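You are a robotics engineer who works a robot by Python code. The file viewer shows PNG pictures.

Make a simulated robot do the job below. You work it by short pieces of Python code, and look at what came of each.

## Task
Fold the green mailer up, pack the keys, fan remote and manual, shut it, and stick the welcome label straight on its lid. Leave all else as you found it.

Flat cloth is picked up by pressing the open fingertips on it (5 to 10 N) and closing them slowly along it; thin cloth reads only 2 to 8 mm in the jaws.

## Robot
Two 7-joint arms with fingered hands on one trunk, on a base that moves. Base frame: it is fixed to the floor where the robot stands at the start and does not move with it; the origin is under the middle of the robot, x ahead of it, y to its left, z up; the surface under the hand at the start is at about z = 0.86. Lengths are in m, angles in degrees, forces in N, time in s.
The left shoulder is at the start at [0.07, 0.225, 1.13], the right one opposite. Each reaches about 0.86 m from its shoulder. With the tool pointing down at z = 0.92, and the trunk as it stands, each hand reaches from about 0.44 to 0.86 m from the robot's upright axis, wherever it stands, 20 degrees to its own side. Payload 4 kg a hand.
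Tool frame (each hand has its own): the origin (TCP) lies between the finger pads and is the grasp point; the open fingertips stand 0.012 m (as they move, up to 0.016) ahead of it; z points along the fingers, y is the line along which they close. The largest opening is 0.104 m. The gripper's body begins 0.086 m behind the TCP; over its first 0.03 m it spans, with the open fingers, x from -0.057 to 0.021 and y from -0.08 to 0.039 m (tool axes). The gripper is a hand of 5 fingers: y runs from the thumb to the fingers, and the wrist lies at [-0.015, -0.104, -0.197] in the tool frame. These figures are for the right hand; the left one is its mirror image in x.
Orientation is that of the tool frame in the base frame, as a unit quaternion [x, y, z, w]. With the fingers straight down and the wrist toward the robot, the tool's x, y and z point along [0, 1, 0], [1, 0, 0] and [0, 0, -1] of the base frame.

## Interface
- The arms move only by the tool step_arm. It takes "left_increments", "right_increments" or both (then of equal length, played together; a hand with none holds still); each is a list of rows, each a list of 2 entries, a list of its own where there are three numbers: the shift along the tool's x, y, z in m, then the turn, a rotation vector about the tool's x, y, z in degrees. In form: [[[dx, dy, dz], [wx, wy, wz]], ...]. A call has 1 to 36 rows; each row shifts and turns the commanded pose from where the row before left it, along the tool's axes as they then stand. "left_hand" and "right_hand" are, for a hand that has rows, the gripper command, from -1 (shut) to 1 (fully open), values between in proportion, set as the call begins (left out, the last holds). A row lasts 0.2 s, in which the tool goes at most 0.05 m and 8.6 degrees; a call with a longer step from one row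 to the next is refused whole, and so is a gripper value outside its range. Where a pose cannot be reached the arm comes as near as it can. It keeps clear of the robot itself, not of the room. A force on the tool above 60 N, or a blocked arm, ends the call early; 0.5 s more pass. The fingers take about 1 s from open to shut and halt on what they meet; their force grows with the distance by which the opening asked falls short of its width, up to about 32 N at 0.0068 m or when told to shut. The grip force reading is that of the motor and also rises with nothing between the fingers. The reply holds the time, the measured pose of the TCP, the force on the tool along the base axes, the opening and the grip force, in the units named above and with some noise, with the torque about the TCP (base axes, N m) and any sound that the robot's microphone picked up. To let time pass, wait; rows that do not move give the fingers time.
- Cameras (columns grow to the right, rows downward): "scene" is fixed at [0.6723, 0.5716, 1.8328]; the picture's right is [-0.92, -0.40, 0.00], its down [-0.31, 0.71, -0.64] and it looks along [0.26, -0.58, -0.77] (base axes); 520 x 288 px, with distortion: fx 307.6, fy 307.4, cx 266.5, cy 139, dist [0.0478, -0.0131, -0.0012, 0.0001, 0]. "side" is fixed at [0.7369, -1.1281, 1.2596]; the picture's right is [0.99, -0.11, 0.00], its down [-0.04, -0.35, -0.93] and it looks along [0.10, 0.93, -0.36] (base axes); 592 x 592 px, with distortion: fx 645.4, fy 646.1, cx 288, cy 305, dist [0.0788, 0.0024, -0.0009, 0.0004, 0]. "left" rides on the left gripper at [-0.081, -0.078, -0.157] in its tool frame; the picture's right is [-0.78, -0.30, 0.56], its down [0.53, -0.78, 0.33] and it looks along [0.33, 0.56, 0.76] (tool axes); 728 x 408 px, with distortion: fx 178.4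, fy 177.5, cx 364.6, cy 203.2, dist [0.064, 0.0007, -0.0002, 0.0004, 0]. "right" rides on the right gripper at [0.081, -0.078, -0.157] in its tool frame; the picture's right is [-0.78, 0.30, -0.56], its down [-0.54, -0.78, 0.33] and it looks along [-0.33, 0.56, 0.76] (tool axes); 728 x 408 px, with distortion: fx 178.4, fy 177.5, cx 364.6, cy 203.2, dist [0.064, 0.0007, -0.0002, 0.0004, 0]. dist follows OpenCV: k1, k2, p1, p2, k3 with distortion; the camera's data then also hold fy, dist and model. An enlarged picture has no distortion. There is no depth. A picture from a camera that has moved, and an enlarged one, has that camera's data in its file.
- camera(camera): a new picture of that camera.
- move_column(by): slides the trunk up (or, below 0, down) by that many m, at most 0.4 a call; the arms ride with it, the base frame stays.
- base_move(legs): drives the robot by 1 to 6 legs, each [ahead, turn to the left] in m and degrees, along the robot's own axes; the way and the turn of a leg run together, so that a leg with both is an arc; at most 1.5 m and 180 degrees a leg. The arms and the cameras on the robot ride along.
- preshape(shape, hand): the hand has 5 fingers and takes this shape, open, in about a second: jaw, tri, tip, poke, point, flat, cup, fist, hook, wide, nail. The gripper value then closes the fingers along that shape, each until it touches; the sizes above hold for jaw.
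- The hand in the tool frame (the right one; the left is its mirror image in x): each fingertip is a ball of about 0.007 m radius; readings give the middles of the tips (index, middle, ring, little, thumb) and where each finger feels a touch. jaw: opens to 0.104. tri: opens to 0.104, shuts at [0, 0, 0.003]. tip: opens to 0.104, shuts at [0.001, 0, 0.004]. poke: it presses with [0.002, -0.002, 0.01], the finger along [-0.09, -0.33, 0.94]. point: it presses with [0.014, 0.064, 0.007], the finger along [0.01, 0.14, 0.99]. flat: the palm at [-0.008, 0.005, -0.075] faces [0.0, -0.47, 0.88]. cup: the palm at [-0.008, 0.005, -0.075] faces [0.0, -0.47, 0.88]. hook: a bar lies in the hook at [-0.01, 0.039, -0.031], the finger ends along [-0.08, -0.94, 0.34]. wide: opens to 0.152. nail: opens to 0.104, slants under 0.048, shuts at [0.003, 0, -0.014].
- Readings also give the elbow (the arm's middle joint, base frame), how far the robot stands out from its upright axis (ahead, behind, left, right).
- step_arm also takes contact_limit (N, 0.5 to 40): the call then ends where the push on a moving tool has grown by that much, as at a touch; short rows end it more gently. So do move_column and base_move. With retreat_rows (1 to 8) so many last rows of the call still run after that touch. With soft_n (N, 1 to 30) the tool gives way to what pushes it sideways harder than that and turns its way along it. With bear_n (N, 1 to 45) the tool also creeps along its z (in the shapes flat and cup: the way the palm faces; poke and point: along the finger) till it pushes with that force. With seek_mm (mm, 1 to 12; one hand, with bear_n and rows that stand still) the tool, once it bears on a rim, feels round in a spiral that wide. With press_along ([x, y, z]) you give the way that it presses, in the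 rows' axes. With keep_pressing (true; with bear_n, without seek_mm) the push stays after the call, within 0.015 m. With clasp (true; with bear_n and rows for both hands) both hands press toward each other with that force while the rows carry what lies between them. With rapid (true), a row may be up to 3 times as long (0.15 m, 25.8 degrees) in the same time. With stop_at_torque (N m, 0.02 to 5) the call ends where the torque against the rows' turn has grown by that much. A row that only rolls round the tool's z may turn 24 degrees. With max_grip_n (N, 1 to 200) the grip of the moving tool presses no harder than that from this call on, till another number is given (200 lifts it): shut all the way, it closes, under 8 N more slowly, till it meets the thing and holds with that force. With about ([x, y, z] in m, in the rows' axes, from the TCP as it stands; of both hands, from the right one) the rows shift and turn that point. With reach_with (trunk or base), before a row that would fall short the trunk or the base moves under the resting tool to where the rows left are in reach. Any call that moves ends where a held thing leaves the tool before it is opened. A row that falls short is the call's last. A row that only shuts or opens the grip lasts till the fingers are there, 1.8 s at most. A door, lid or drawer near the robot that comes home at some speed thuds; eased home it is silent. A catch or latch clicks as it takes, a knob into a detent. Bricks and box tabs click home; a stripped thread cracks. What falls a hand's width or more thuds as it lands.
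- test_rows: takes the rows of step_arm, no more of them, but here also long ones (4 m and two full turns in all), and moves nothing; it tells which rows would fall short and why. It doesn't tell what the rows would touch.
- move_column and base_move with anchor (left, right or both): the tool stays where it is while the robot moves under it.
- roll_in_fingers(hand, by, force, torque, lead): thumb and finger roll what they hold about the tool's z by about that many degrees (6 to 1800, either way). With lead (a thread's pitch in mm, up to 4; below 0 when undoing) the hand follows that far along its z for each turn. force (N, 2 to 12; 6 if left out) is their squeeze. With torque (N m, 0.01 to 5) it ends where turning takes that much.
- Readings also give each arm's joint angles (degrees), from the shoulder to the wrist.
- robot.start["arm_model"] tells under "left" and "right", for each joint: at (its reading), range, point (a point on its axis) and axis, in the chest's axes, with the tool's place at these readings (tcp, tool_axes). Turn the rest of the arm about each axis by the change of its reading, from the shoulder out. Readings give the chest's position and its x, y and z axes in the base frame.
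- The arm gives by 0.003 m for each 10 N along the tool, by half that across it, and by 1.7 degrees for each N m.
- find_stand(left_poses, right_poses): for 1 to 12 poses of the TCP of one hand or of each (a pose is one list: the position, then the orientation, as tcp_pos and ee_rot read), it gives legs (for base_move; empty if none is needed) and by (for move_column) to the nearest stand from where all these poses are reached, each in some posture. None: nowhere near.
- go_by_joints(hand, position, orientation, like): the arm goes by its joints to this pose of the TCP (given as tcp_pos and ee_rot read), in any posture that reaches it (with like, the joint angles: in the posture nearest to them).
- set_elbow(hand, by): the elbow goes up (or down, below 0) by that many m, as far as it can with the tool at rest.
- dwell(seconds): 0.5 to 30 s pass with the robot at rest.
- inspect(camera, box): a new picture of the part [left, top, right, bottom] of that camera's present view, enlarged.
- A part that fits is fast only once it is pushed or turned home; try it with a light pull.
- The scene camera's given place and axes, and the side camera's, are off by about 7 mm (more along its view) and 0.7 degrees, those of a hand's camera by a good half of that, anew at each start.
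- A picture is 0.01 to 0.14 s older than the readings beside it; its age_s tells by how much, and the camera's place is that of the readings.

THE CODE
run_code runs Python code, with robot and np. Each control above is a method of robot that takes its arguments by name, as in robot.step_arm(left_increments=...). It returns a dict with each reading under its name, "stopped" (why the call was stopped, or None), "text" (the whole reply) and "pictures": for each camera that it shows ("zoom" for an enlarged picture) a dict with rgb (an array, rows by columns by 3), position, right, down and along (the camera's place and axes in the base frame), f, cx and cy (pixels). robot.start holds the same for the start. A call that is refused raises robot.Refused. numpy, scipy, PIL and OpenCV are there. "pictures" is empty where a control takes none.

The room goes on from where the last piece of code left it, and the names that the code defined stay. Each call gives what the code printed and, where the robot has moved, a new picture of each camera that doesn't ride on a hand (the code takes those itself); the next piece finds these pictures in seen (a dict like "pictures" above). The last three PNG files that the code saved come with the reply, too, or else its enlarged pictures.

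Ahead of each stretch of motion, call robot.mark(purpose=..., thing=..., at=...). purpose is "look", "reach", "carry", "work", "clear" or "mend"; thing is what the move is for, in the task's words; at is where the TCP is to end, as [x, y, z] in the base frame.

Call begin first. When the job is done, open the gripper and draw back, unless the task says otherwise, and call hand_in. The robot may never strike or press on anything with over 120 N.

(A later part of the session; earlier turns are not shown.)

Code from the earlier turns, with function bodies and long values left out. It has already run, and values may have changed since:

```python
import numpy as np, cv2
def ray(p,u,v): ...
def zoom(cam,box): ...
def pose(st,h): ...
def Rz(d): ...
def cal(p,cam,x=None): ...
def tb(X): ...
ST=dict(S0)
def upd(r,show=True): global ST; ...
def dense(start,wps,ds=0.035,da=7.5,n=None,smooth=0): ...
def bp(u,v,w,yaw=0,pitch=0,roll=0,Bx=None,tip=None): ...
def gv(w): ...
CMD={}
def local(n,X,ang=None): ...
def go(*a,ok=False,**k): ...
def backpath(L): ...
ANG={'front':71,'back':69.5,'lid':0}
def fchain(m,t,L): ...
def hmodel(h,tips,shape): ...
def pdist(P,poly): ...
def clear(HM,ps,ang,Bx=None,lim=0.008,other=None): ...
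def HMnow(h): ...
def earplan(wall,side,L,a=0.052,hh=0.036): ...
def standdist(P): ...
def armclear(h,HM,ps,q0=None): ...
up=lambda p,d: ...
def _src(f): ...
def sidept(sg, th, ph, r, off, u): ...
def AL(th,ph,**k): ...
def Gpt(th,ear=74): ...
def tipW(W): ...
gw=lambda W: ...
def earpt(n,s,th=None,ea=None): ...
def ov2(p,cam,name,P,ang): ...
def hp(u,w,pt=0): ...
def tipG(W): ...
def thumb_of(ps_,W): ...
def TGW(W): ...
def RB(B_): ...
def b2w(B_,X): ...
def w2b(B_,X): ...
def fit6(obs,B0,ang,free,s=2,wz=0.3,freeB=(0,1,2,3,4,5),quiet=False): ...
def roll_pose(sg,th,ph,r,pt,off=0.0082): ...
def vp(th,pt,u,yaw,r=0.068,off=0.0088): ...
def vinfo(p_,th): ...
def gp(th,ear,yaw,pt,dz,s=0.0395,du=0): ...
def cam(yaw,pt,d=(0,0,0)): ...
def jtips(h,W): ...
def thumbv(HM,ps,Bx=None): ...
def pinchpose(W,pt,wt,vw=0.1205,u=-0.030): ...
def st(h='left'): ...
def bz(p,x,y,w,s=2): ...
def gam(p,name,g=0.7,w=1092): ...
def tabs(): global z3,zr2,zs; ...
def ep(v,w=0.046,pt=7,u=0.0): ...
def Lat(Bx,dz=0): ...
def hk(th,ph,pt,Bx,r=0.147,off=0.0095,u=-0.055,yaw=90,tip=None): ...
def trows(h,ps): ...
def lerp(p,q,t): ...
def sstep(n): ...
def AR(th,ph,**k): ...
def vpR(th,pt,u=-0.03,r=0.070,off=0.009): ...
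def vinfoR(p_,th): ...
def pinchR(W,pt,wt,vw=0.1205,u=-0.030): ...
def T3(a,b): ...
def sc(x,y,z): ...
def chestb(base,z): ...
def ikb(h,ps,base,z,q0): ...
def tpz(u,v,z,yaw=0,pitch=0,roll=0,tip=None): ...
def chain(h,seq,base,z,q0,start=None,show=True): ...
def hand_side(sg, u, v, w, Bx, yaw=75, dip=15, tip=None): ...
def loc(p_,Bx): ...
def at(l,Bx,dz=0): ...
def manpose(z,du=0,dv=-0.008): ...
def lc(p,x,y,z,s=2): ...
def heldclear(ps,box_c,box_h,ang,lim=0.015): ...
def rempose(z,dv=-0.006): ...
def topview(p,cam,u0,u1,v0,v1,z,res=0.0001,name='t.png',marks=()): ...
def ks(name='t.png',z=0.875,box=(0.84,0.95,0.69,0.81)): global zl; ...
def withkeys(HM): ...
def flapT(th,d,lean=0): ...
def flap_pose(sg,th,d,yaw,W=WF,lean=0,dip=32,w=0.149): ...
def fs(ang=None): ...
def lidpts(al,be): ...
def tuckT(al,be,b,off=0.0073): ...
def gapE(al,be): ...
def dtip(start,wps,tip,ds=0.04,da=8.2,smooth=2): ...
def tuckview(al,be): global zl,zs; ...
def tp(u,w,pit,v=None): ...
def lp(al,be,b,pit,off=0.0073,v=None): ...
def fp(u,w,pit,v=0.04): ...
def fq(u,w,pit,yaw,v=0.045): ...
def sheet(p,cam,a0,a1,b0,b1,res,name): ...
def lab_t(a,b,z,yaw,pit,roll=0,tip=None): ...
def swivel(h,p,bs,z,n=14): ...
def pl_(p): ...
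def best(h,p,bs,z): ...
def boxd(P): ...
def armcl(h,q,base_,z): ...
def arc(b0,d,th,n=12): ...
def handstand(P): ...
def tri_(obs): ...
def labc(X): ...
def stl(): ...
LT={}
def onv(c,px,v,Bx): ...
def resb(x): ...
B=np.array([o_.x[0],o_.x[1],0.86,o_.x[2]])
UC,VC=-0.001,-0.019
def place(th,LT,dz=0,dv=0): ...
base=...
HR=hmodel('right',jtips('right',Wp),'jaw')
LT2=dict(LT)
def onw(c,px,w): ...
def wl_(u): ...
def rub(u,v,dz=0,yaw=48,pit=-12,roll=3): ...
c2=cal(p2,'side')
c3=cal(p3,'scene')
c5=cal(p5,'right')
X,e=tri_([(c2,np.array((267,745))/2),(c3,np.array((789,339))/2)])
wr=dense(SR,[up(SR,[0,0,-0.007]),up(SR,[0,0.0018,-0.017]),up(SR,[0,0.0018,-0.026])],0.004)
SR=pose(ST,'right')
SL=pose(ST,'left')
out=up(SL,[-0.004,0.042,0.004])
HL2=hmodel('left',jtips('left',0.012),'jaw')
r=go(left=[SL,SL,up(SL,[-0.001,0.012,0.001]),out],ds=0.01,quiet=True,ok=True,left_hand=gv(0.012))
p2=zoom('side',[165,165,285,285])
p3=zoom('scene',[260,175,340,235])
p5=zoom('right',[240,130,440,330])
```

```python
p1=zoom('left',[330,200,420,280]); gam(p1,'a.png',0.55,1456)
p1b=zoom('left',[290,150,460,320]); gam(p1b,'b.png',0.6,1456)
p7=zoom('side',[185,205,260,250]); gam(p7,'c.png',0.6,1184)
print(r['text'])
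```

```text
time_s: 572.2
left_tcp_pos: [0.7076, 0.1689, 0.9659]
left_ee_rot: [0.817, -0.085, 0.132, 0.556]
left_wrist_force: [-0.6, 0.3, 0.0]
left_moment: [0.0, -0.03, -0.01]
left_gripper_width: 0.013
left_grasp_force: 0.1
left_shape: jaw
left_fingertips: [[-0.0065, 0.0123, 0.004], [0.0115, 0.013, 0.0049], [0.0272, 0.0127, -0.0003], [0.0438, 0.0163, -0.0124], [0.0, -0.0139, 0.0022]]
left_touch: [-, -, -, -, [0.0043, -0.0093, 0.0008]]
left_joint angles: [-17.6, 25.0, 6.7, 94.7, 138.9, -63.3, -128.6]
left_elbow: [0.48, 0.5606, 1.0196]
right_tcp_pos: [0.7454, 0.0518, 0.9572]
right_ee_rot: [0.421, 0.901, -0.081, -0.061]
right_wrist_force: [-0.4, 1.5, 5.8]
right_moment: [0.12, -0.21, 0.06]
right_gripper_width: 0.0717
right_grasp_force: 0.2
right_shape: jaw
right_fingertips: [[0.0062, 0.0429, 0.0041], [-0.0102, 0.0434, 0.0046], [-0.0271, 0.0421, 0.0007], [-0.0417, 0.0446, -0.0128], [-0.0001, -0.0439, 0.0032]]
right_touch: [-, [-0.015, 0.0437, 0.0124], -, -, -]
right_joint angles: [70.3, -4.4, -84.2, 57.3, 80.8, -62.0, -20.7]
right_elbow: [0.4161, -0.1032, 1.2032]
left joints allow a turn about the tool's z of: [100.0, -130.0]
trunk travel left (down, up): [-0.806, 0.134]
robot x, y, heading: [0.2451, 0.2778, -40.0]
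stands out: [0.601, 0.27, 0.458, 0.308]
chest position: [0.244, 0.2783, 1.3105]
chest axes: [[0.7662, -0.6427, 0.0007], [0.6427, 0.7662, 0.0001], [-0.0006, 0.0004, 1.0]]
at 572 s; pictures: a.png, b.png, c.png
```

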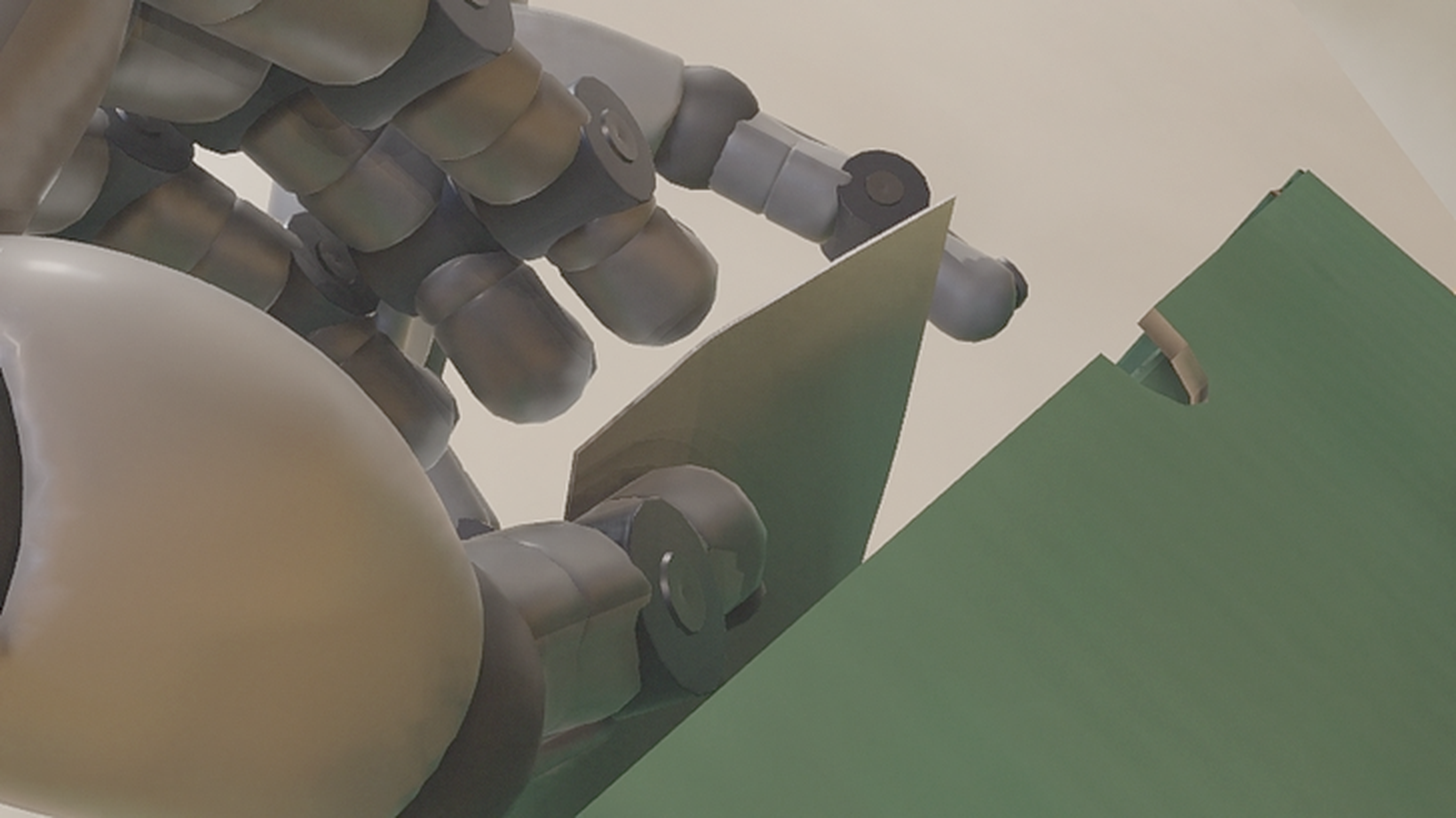

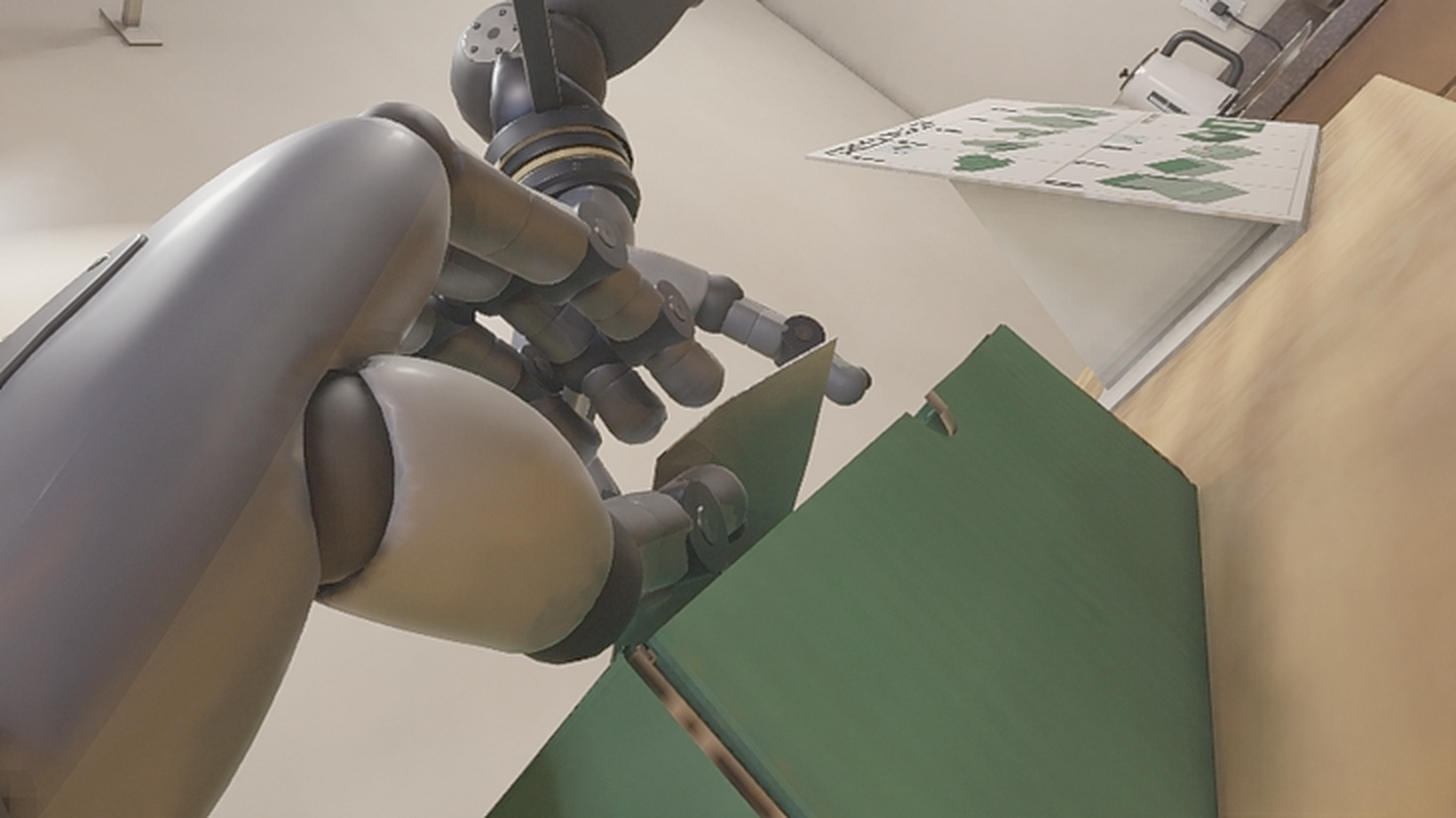

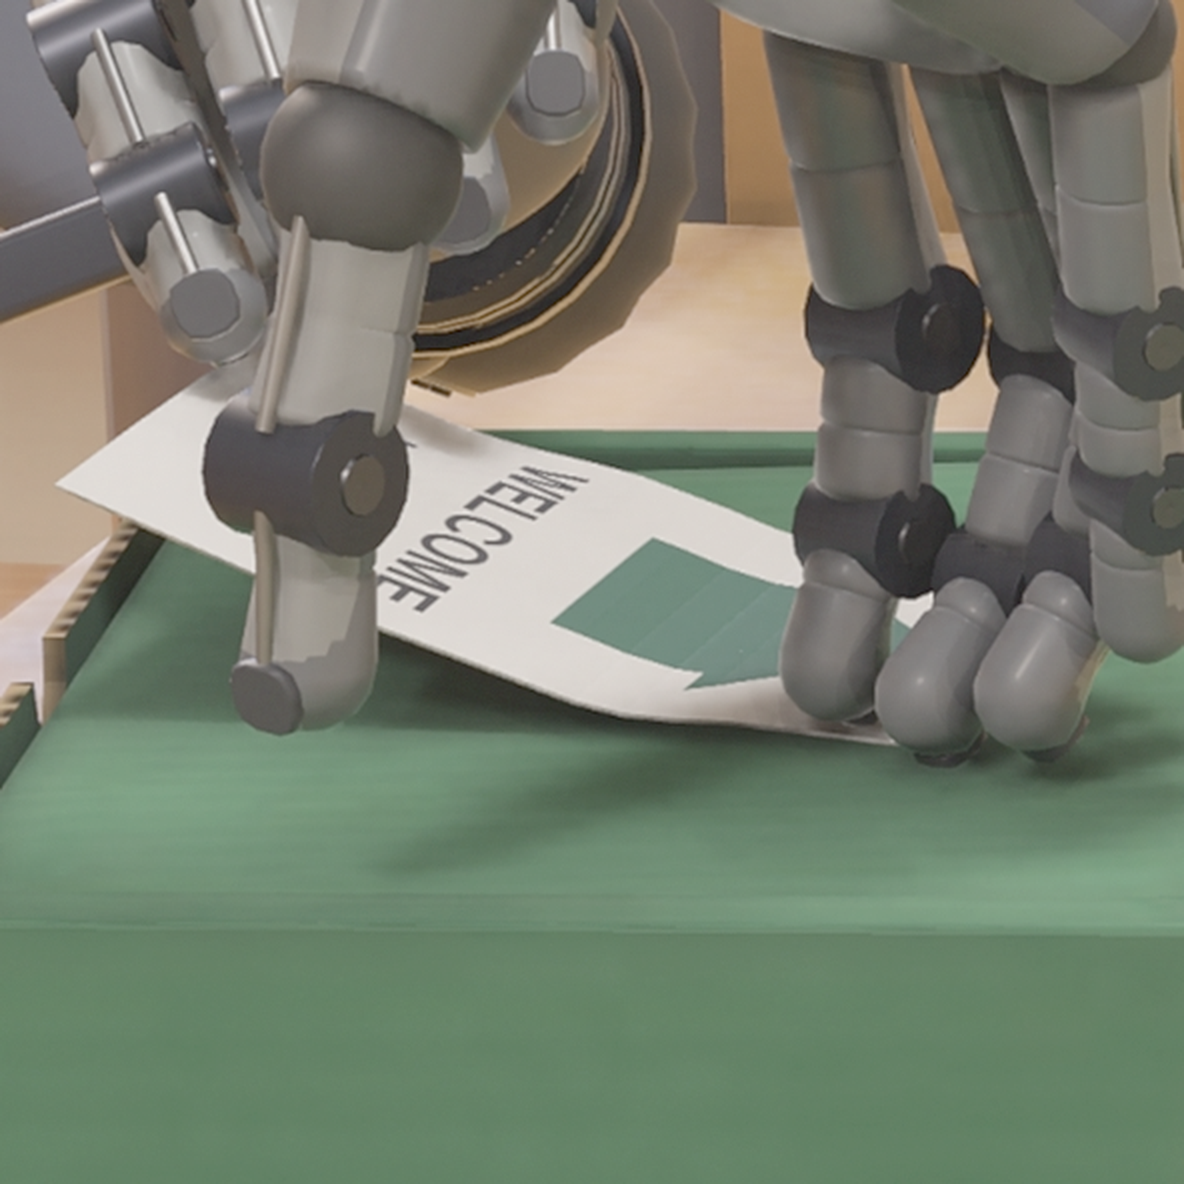

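```python
c1=cal(p1,'left'); c2=cal(p2,'side'); c3=cal(p3,'scene'); c5=cal(p5,'right'); c7=cal(p7,'side')
X,e=tri_([(c2,np.array((231,547))/2),(c3,np.array((785,414))/2)]); NRb=w2b(B,X); print('NR fixed',NRb.round(4),e)
X,e=tri_([(c2,np.array((231,547))/2),(c3,np.array((785,414))/2),(c1,np.array((955,197))/2),(c5,np.array((472,286))/2)]); print('NR all',w2b(B,X).round(4),e)
X,e=tri_([(c3,np.array((352,385))/2),(c5,np.array((857,87))/2)]); print('FL',w2b(B,X).round(4),e, onw(c3,(352,385),0.076).round(4),onw(c5,(857,87),0.076).round(4))
X,e=tri_([(c3,np.array((600,311))/2),(c2,np.array((590,695))/2)]); print('bend',w2b(B,X).round(4),e)
P,R=pose(ST,'left'); T_=w2b(B,P+R@np.array([0.0043,-0.0093,0.0008])); print('thumb contact',T_.round(4),'dist to NR',np.linalg.norm(T_-NRb).round(4))
o=np.array(c1['position']); d=ray(c1,575/2,452/2); d/=np.linalg.norm(d)
for s in np.arange(0.16,0.185,0.003):
    X=w2b(B,o+s*d); print(round(s,3),X.round(4),np.linalg.norm(X-NRb).round(4),np.linalg.norm(X-T_).round(4))
print('orig contact to NR',np.linalg.norm(np.array([-0.001,-0.001,0.003])-LT2['NR']).round(4),'to NL',np.linalg.norm(np.array([-0.001,-0.001,0.003])-LT['NL']).round(4))
for px in ((500,247),(430,310),(548,266),(570,287)): print(px,onw(c3,px,0.076).round(4))
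```

```text
NR fixed [-0.072  -0.0178  0.102 ] [0.0003, 0.0003]
NR all [-0.0713 -0.0188  0.1018] [0.0008, 0.0009, 0.001, 0.0011]
FL [0.0546 0.033  0.0777] [0.0016, 0.0016] [0.0536 0.0333 0.076 ] [0.0575 0.0333 0.076 ]
bend [-0.002  -0.0322  0.0764] [0.001, 0.001]
thumb contact [-0.0457  0.0413  0.0987] dist to NR 0.0648
0.16 [-0.0607  0.0635  0.1003] 0.0821 0.0268
0.163 [-0.059   0.061   0.1009] 0.08 0.0239
0.166 [-0.0574  0.0586  0.1016] 0.0778 0.0211
0.169 [-0.0557  0.0562  0.1022] 0.0758 0.0182
0.172 [-0.0541  0.0538  0.1028] 0.0738 0.0155
0.175 [-0.0524  0.0513  0.1034] 0.0719 0.0129
0.178 [-0.0508  0.0489  0.104 ] 0.0701 0.0105
0.181 [-0.0491  0.0465  0.1046] 0.0683 0.0085
0.184 [-0.0475  0.044   0.1052] 0.0666 0.0072
orig contact to NR 0.0583 to NL 0.0216
(500, 247) [ 0.0362 -0.036   0.076 ]
(430, 310) [ 0.045  -0.0034  0.076 ]
(548, 266) [ 0.0193 -0.0381  0.076 ]
(570, 287) [ 0.0095 -0.0351  0.076 ]
at 572 s; pictures: none, as the robot has not moved
```

```python
SL=pose(ST,'left'); lf=up(SL,[0.008,-0.003,0.035])
robot.mark(purpose='mend',thing='welcome label',at=lf[0].round(3).tolist())
r=robot.step_arm(left_increments=[[[0,0,0],[0,0,0]]]*2,left_hand=-1,max_grip_n=8); upd(r,False); fs()
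pa=zoom('side',[185,200,265,250]); gam(pa,'a.png',0.6,900)
r=go(left=[lf],ds=0.005,quiet=True,ok=True,contact_limit=6); fs()
p2=zoom('side',[165,165,285,285]); gam(p2,'b.png',0.6,1184)
p3=zoom('scene',[260,175,340,235]); gam(p3,'c.png',0.6,1040)
```

```text
None None FL [1.  0.3 0.5] FR [-0.2  0.4  5.3]
L [[-0.0067, -0.0032, 0.0035], None, None, None, [-0.0003, -0.0042, 0.0018]] R [None, [-0.0149, 0.0428, 0.0128], None, None, None]
   W 0.0042 g 4.3 fing [-0.0501  0.0343  0.109 ] thumb [-0.05    0.0404  0.0961] tips y [ 0.0031  0.0043 -0.0001  0.0015 -0.0102]
   W 0.0716 g 0.0 fing [ 0.0305 -0.0438  0.0841] thumb [-0.0279 -0.1058  0.1025] tips y [ 0.0429  0.0434  0.0421  0.0446 -0.0439]
None None FL [ 0.5  0.6 -0.6] FR [-0.1  0.9  6.6]
L [[-0.006, -0.0031, 0.0035], [0.0108, -0.0036, 0.0025], [0.0268, -0.0064, 0.0], None, [0.0001, -0.0037, 0.003]] R [None, [-0.0149, 0.0435, 0.0119], None, None, None]
   W 0.0 g 8.0 fing [-0.0403  0.0284  0.1432] thumb [-0.04    0.0328  0.1328] tips y [ 0.0023  0.0015 -0.0003  0.0015 -0.0091]
   W 0.0714 g 0.0 fing [ 0.0306 -0.0436  0.0842] thumb [-0.0277 -0.1055  0.1026] tips y [ 0.0429  0.0434  0.0421  0.0446 -0.0439]
at 576 s; pictures: scene, side, a.png, b.png, c.png
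```

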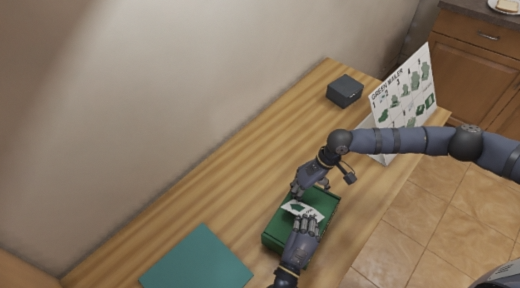

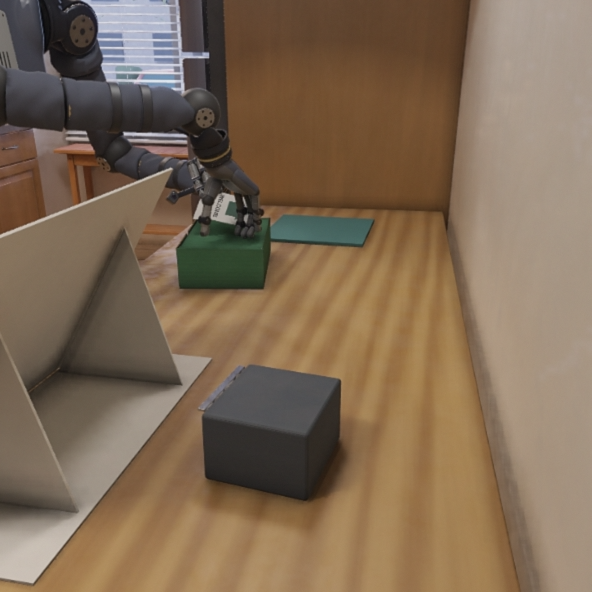

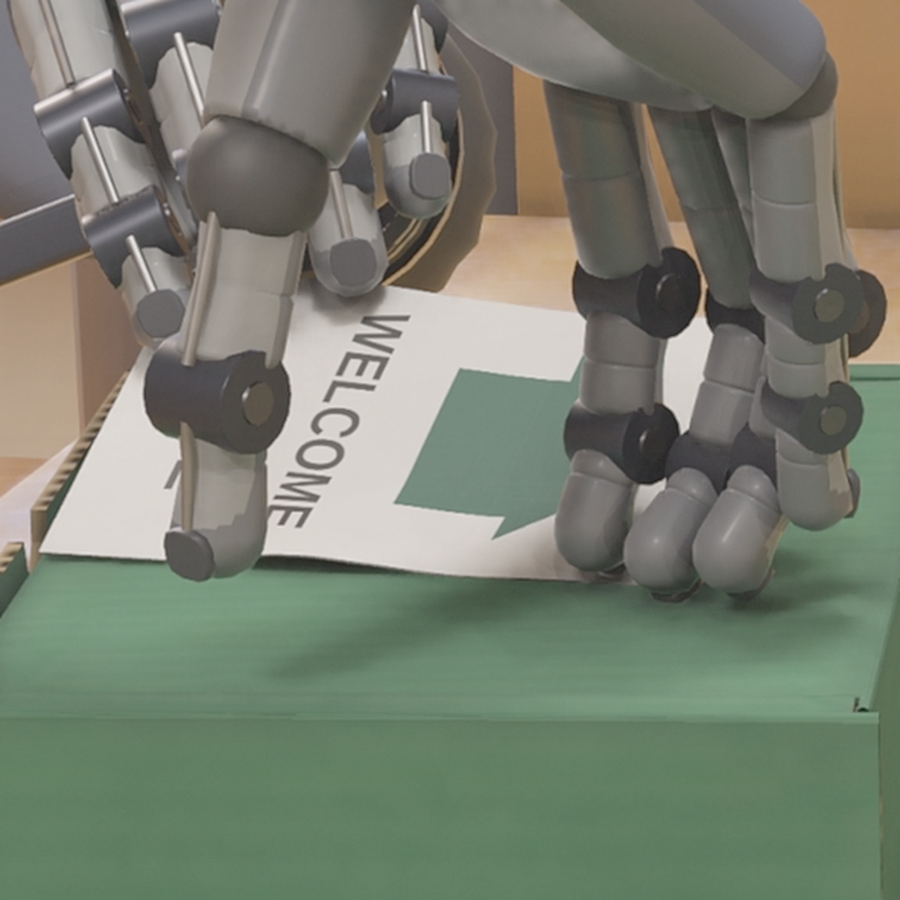

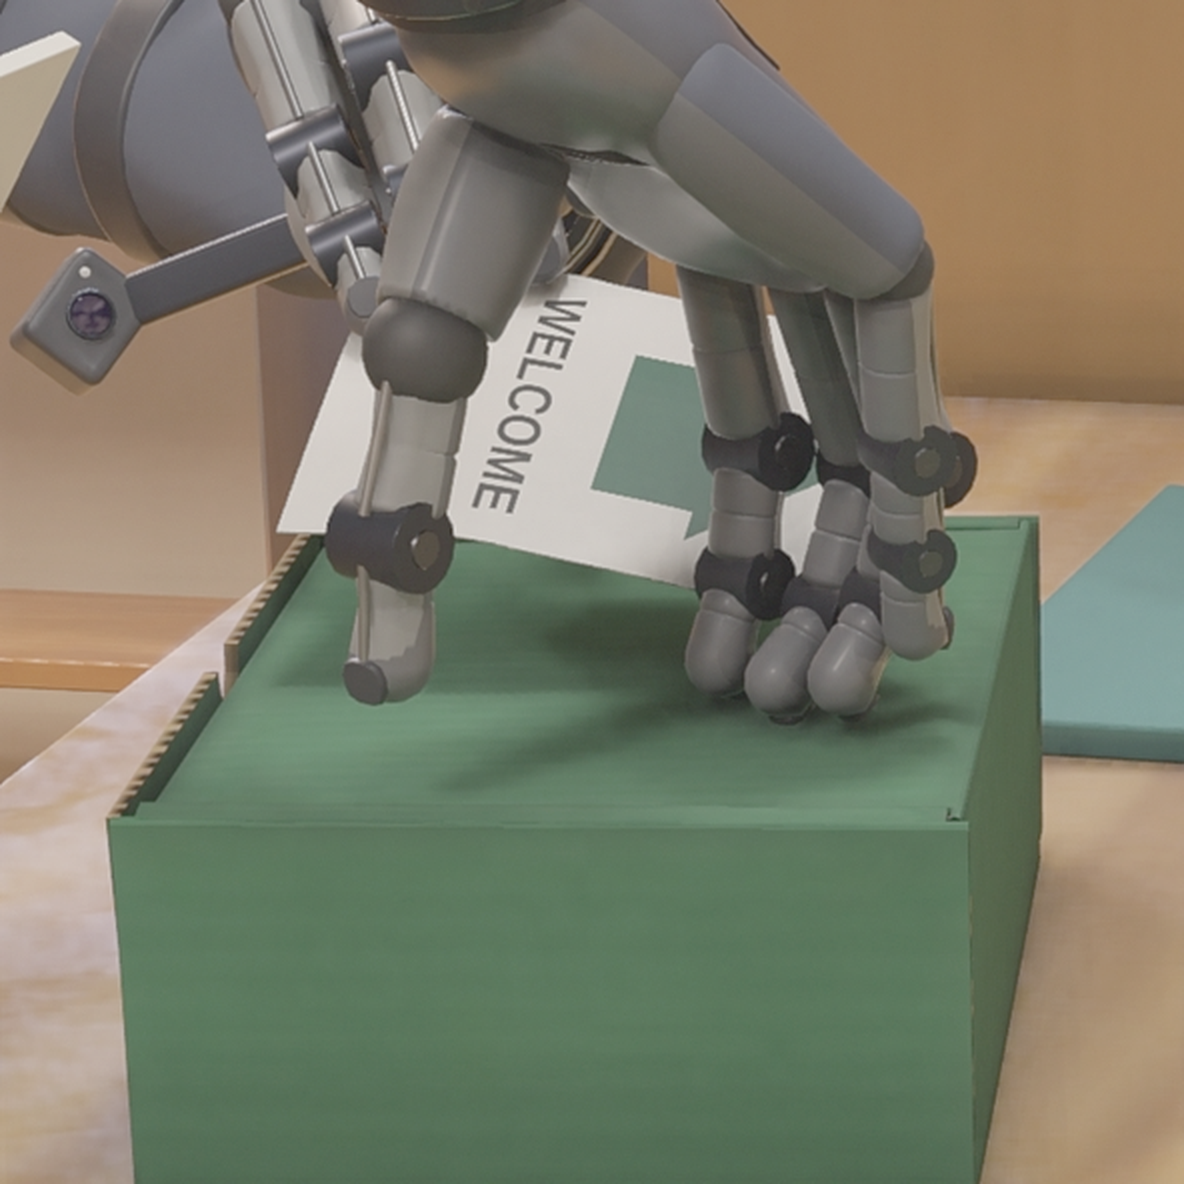

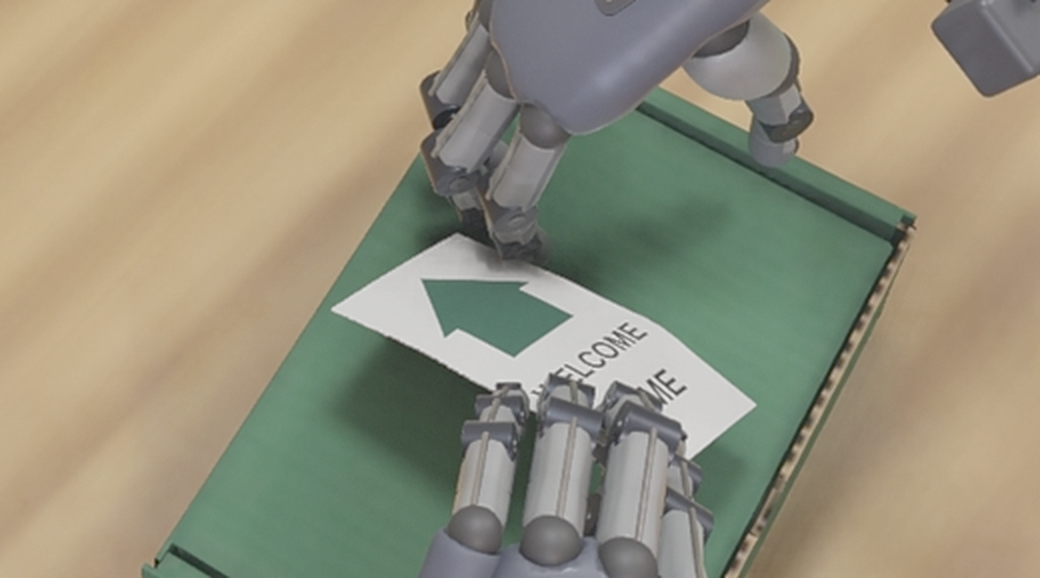

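```python
p1=zoom('left',[290,150,460,320]); gam(p1,'a.png',0.6,1456)
p5=zoom('right',[240,110,440,310]); gam(p5,'b.png',0.7,1456)
```

```text
at 576 s; pictures: a.png, b.png
```

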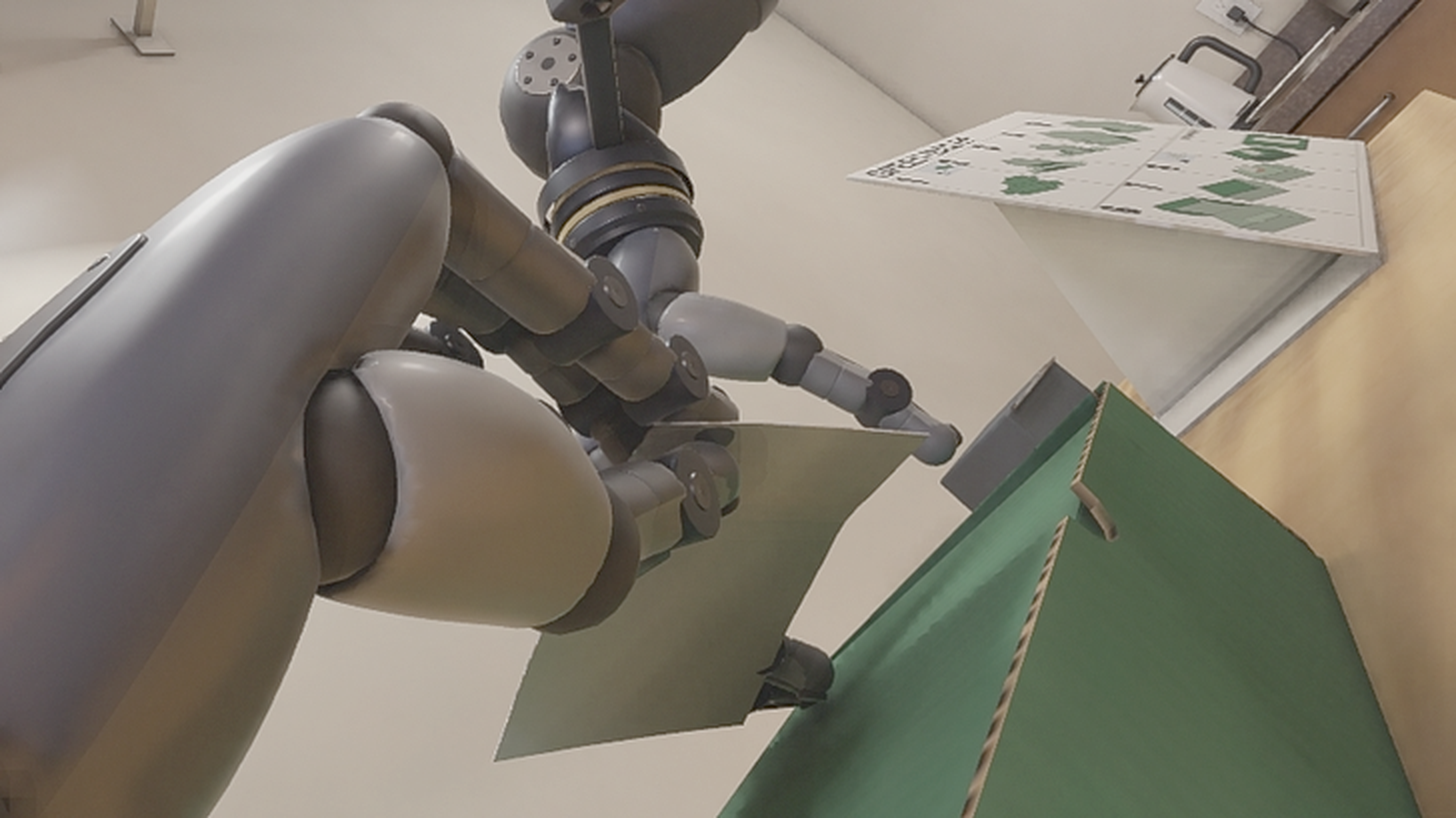

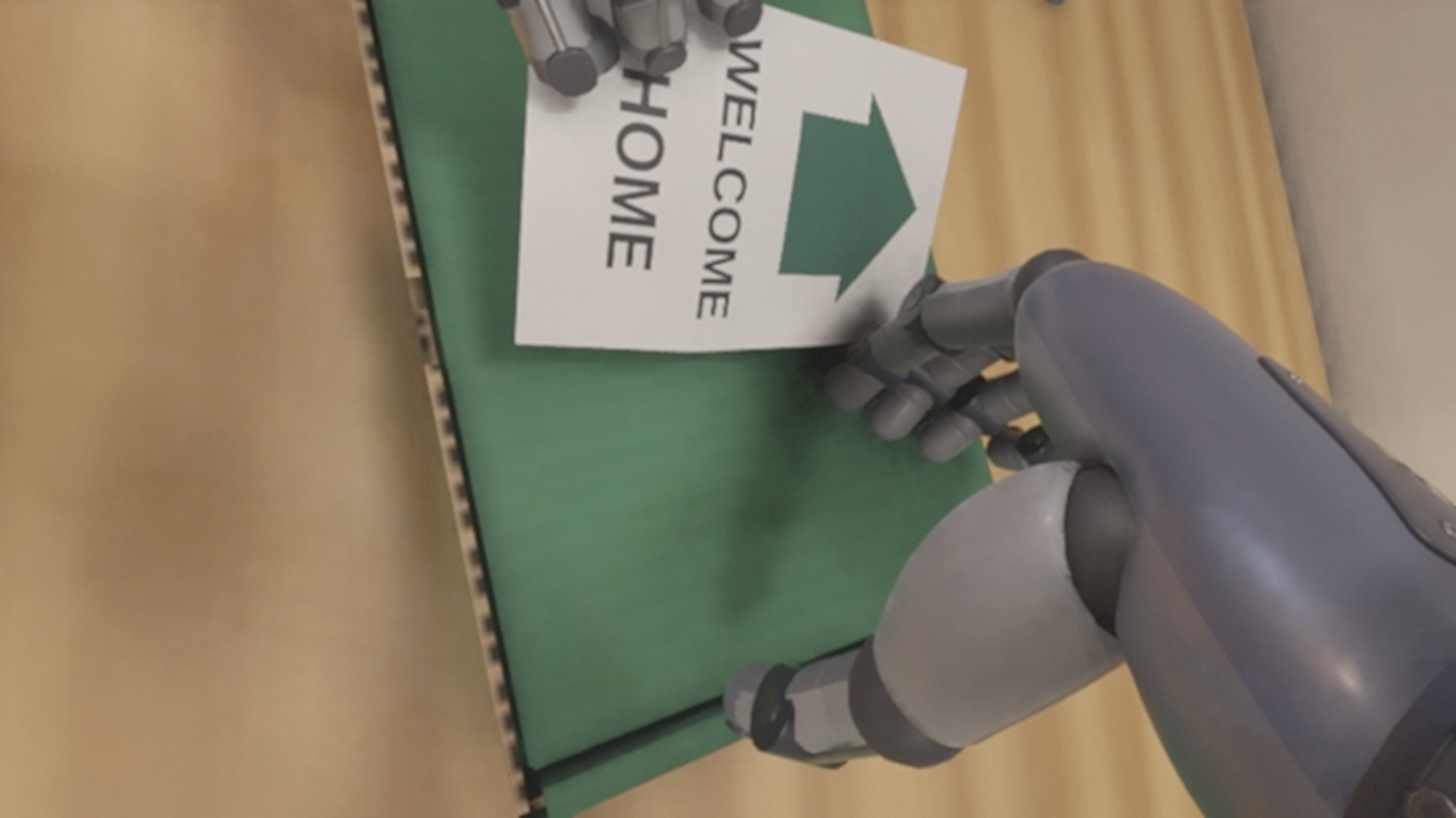

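```python
c1=cal(p1,'left'); c2=cal(p2,'side'); c3=cal(p3,'scene'); c5=cal(p5,'right')
P,R=pose(ST,'left'); LT3={}
for k,ob in (('NR',[(c1,(929,434)),(c3,(756,404)),(c2,(277,532))]),('FR',[(c1,(743,724)),(c3,(457,233))]),('FL',[(c1,(495,762)),(c3,(330,308)),(c5,(966,70))])):
    X,e=tri_([(c,np.array(x)/2) for c,x in ob]); LT3[k]=R.T@(X-P); print(k,w2b(B,X).round(4),e,LT3[k].round(4))
X,e=tri_([(c3,np.array((756,404))/2),(c2,np.array((277,532))/2)]); print('NR fixed',w2b(B,X).round(4),e)
o=np.array(c1['position']); d=ray(c1,652/2,423/2); d/=np.linalg.norm(d)
for s in np.arange(0.16,0.18,0.003):
    X=R.T@(o+s*d-P); print(round(s,3),X.round(4),np.linalg.norm(X-LT3['NR']).round(4),np.linalg.norm(X-LT3['FL']).round(4))
AT=np.array([0.0001,-0.0037,0.003])
print([np.linalg.norm(LT3[k]-AT).round(4) for k in LT3],np.linalg.norm(LT3['NR']-LT3['FR']),np.linalg.norm(LT3['FL']-LT3['FR']))
for nm,px in (('rimRF',(917,218)),('rimLB',(143,567))): print(nm,onw(c3,px,0.076).round(4))
```

```text
NR [-0.063  -0.0148  0.1048] [0.0005, 0.0002, 0.0007] [-0.0365 -0.0095  0.0506]
FR [ 0.0481 -0.0265  0.0891] [0.0003, 0.0003] [ 0.0617 -0.0444  0.0935]
FL [0.0617 0.0362 0.1286] [0.0013, 0.0013, 0.0013] [ 0.0951 -0.0379  0.0263]
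NR fixed [-0.0631 -0.015   0.1044] [0.0004, 0.0004]
0.16 [-0.0098 -0.0085 -0.027 ] 0.0821 0.1212
0.163 [-0.0084 -0.0072 -0.0246] 0.0803 0.1193
0.166 [-0.007  -0.006  -0.0222] 0.0787 0.1174
0.169 [-0.0056 -0.0048 -0.0199] 0.0771 0.1156
0.172 [-0.0043 -0.0035 -0.0175] 0.0756 0.1139
0.175 [-0.0029 -0.0023 -0.0151] 0.0742 0.1122
0.178 [-0.0015 -0.0011 -0.0128] 0.0729 0.1105
[np.float64(0.0603), np.float64(0.1168), np.float64(0.1036)] 0.11276738060426439 0.07531550862314057
rimRF [-0.0782 -0.1194  0.076 ]
rimLB [0.0785 0.1203 0.076 ]
at 576 s; pictures: none, as the robot has not moved
```

```python
FRt=np.array([UC+0.057,VC-0.0381,0.0762])
SL=pose(ST,'left'); SR=pose(ST,'right')
dv_=Rz(B[3]).T@SL[1]@(LT3['FR']-AT); a_now=np.degrees(np.arctan2(dv_[1],dv_[0])); print(dv_.round(4),a_now)
# in-plane direction of the label's right edge when laid: check after yaw
for a_t in (-29.4,-28,-27):
    R2=Rz(a_t-a_now)@SL[1]; e_=Rz(B[3]).T@R2@(LT3['FR']-LT3['NR']); print(a_t,e_.round(4))
R2=Rz(-28.5-a_now)@SL[1]
def atp(u,v,w): return (b2w(B,[u,v,w])-R2@AT,R2)
dv_=Rz(B[3]).T@R2@(LT3['FR']-AT)
t0=atp(*(FRt-dv_)); hv0=up(t0,[0,0,0.010]); lay=atp(-0.0409,-0.003,wl_(-0.04)+0.002+0.029)
HL=HMnow('left'); print(w2b(B,t0[0]).round(4),w2b(B,lay[0]).round(4),clear(HL,lay,ANG,lim=0.012))
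hovR=bp(-0.06,-0.15,0.125,52,-8,3)
wr=dense(SR,[up(SR,[-0.002,-0.006,0.012]),up(SR,[-0.02,-0.03,0.03]),hovR],0.02,6,smooth=2)
wl=[SL]*2+dense(SL,[hv0],n=len(wr)-2,smooth=1)
print(len(wr),[np.linalg.norm((a[0]+a[1]@LT3['FR'])-(b[0]+HR[1]@b[1].T),axis=1).min().round(3) for a,b in zip(wl,wr)])
robot.mark(purpose='mend',thing='welcome label',at=lay[0].round(3).tolist())
r=go(left=wl,right=wr,quiet=True,ok=True,start={'right':CMD['right']}); fs()
r=robot.preshape(shape='flat',hand='right'); upd(r,False); print(ST['right_fingertips'],ST['right_gripper_width'])
p2=zoom('side',[165,165,285,285]); gam(p2,'b.png',0.6,1184)
p3=zoom('scene',[260,175,340,235]); gam(p3,'c.png',0.6,1040)
```

```text
[ 0.0894 -0.0574 -0.0486] -32.68787693279417
-29.4 [ 0.1116 -0.0053 -0.0156]
-28 [ 0.1116 -0.0026 -0.0156]
-27 [ 0.1117 -0.0007 -0.0156]
[-0.0391 -0.0053  0.1291] [-0.0427 -0.0019  0.1068] wrist-outL:8 wrist-spL:8
6 [np.float64(0.033), np.float64(0.051), np.float64(0.063), np.float64(0.076), np.float64(0.089), np.float64(0.103)]
None None FL [ 0.3 -1.4 -0.5] FR [ 0.3 -0.7  0.6]
L [[-0.0081, -0.0036, 0.0031], [0.011, -0.0035, 0.0035], [0.0272, -0.0057, 0.0001], None, [0.0004, -0.0042, 0.0034]] R None
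   W 0.0 g 8.4 fing [-0.0388 -0.0075  0.1391] thumb [-0.0385 -0.0032  0.1296] tips y [ 0.0015  0.0019  0.0007  0.0015 -0.0086]
   W 0.0714 g 0.1 fing [-0.0349 -0.1184  0.1137] thumb [-0.0891 -0.1851  0.1276] tips y [ 0.0429  0.0434  0.0421  0.0446 -0.0439]
[[0.0117, 0.0938, -0.0219], [-0.0096, 0.1033, -0.0161], [-0.0312, 0.0914, -0.0184], [-0.0537, 0.0733, -0.0323], [0.0466, 0.0525, -0.0443]] 0.0
at 579 s; pictures: scene, side, b.png, c.png
```

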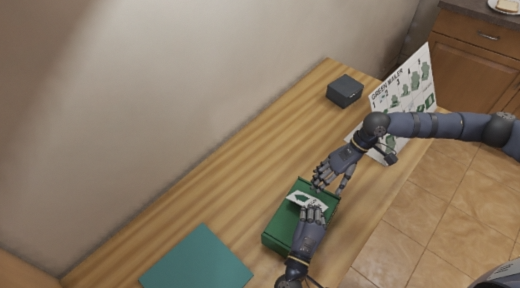

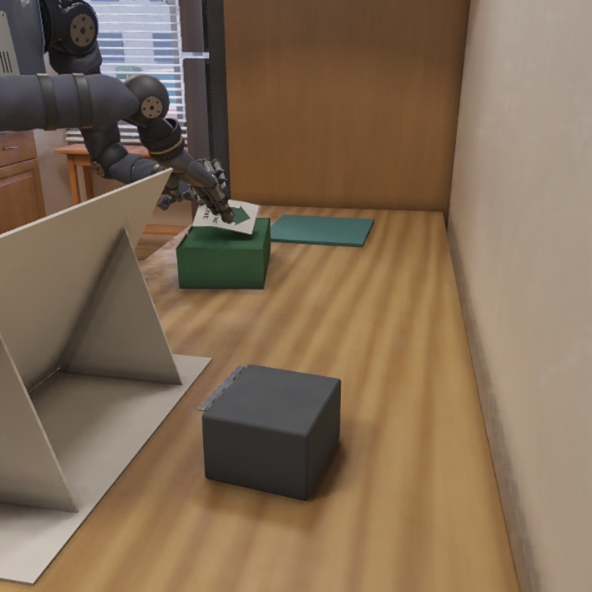

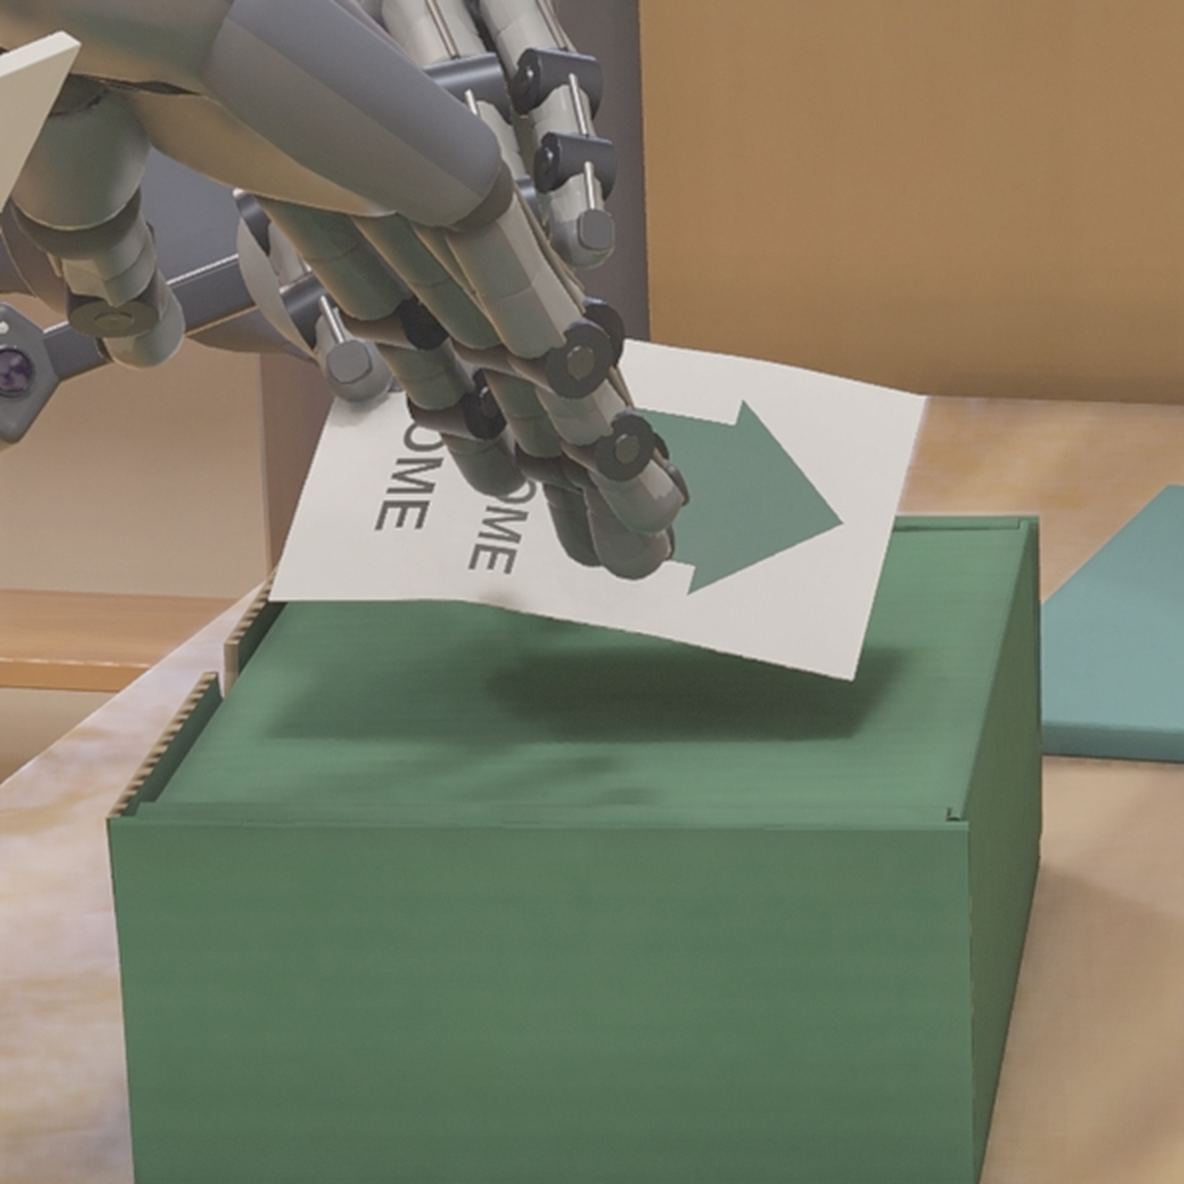

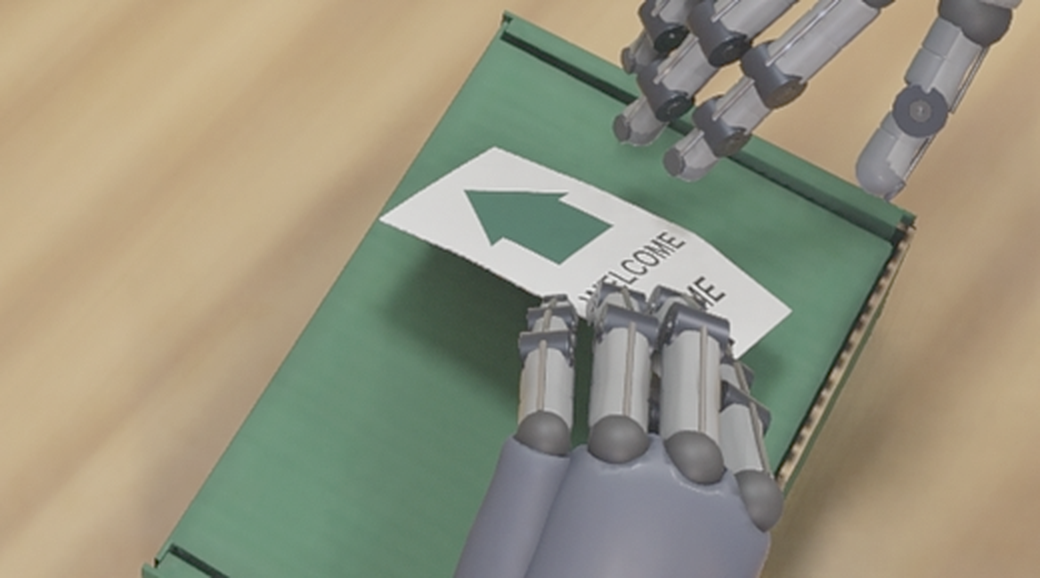

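```python
c2=cal(p2,'side'); c3=cal(p3,'scene'); P,R=pose(ST,'left'); M={}
for k,a,b in (('NR',(269,600),(792,310)),('FR',(854,680),(495,147)),('FL',(926,396),(379,217))):
    X,e=tri_([(c2,np.array(a)/2),(c3,np.array(b)/2)]); M[k]=w2b(B,X); print(k,M[k].round(4),e,'pred',w2b(B,P+R@LT3[k]).round(4))
print('AT',w2b(B,P+R@AT).round(4))
TF=np.array(ST['right_fingertips'])
def flat(u,v,dz=0,yaw=58,pit=0,roll=5): return bp(u,v,wl_(u)+0.002+0.0075+dz,yaw,pit,roll,tip=TF[1])
for ro in (-5,5):
    P_=flat(0.036,-0.031,roll=ro); print(ro,[w2b(B,P_[0]+P_[1]@t).round(4).tolist() for t in TF])
qr=np.array(ST['right_joint angles'],float); print(qr)
for yw in (58,50,40,25):
  q0=qr.copy(); prev=pose(ST,'right')
  for nm,P_ in (('pin',flat(0.036,-0.031,yaw=yw)),('e1',flat(0.036,0.03,yaw=yw)),('s3',flat(-0.04,-0.055,yaw=yw)),('e3',flat(-0.04,0.03,yaw=yw))):
    for d_ in dense(prev,[P_],0.03,8): q0,e,m,el=ikb('right',d_,base,1.31,q0)
    prev=P_; print(yw,nm,q0.round(),round(e,4),round(m),tb(el).round(2),np.round(armcl('right',q0,base,1.31),3))
```

```text
NR [-0.0588 -0.0527  0.1002] [0.0003, 0.0003] pred [-0.0573 -0.0523  0.1014]
FR [ 0.0531 -0.0623  0.0878] [0.0, 0.0] pred [ 0.0543 -0.0552  0.0856]
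FL [0.0635 0.002  0.1284] [0.0005, 0.0005] pred [0.063  0.0084 0.1249]
AT [-0.0393 -0.005   0.1342]
-5 [[0.0125, -0.0275, 0.0868], [0.036, -0.031, 0.0829], [0.0478, -0.0524, 0.0871], [0.0562, -0.079, 0.1029], [-0.0405, -0.0431, 0.1061]]
5 [[0.0134, -0.0281, 0.0905], [0.036, -0.031, 0.0829], [0.0481, -0.0526, 0.0833], [0.0586, -0.0805, 0.0952], [-0.0363, -0.0457, 0.1159]]
[ 69.2  15.2 -80.   79.1  83.9 -65.1 -24. ]
58 pin [ 62.   7. -77.  63.  90. -59. -43.] 0.0 30 [ 0.39 -0.04  1.16] [0.16  0.215 0.138]
58 e1 [ 63.   2. -81.  65.  87. -55. -35.] 0.0 25 [ 0.4  -0.01  1.16] [0.139 0.215 0.184]
58 s3 [ 60.  22. -81.  84.  88. -56. -36.] 0.0 45 [ 0.34 -0.11  1.16] [0.177 0.213 0.14 ]
58 e3 [ 60.  14. -85.  87.  79. -53. -22.] 0.0 37 [ 0.37 -0.07  1.15] [0.144 0.213 0.203]
50 pin [ 61.  10. -79.  72.  83. -54. -28.] 0.0 33 [ 0.38 -0.05  1.16] [0.153 0.215 0.155]
50 e1 [ 61.   5. -82.  73.  78. -52. -19.] 0.0 28 [ 0.39 -0.02  1.15] [0.136 0.215 0.198]
50 s3 [ 59.  24. -82.  91.  79. -52. -21.] 0.0 47 [ 0.33 -0.11  1.15] [0.177 0.213 0.163]
50 e3 [ 58.  15. -85.  93.  68. -52.  -7.] 0.0 38 [ 0.36 -0.07  1.14] [0.151 0.213 0.22 ]
40 pin [ 61.  13. -82.  81.  71. -50.  -7.] 0.0 36 [ 0.37 -0.06  1.15] [0.147 0.215 0.181]
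40 e1 [ 60.   6. -84.  81.  64. -50.   2.] 0.0 29 [ 0.39 -0.03  1.15] [0.137 0.215 0.217]
40 s3 [ 58.  26. -84.  99.  66. -49.  -0.] 0.0 45 [ 0.32 -0.12  1.15] [0.178 0.213 0.196]
40 e3 [ 56.  16. -86. 100.  54. -53.  13.] 0.0 39 [ 0.35 -0.07  1.13] [0.162 0.213 0.242]
25 pin [ 59.  13. -85.  90.  50. -52.  24.] 0.0 36 [ 0.37 -0.06  1.14] [0.147 0.215 0.218]
25 e1 [ 58.   6. -86.  89.  44. -55.  31.] 0.0 29 [ 0.38 -0.02  1.13] [0.146 0.215 0.243]
25 s3 [ 56.  25. -86. 107.  45. -53.  30.] 0.0 37 [ 0.31 -0.12  1.14] [0.185 0.213 0.24 ]
25 e3 [ 53.  14. -88. 106.  35. -60.  39.] 0.0 37 [ 0.35 -0.06  1.12] [0.181 0.213 0.265]
at 579 s; pictures: none, as the robot has not moved
```

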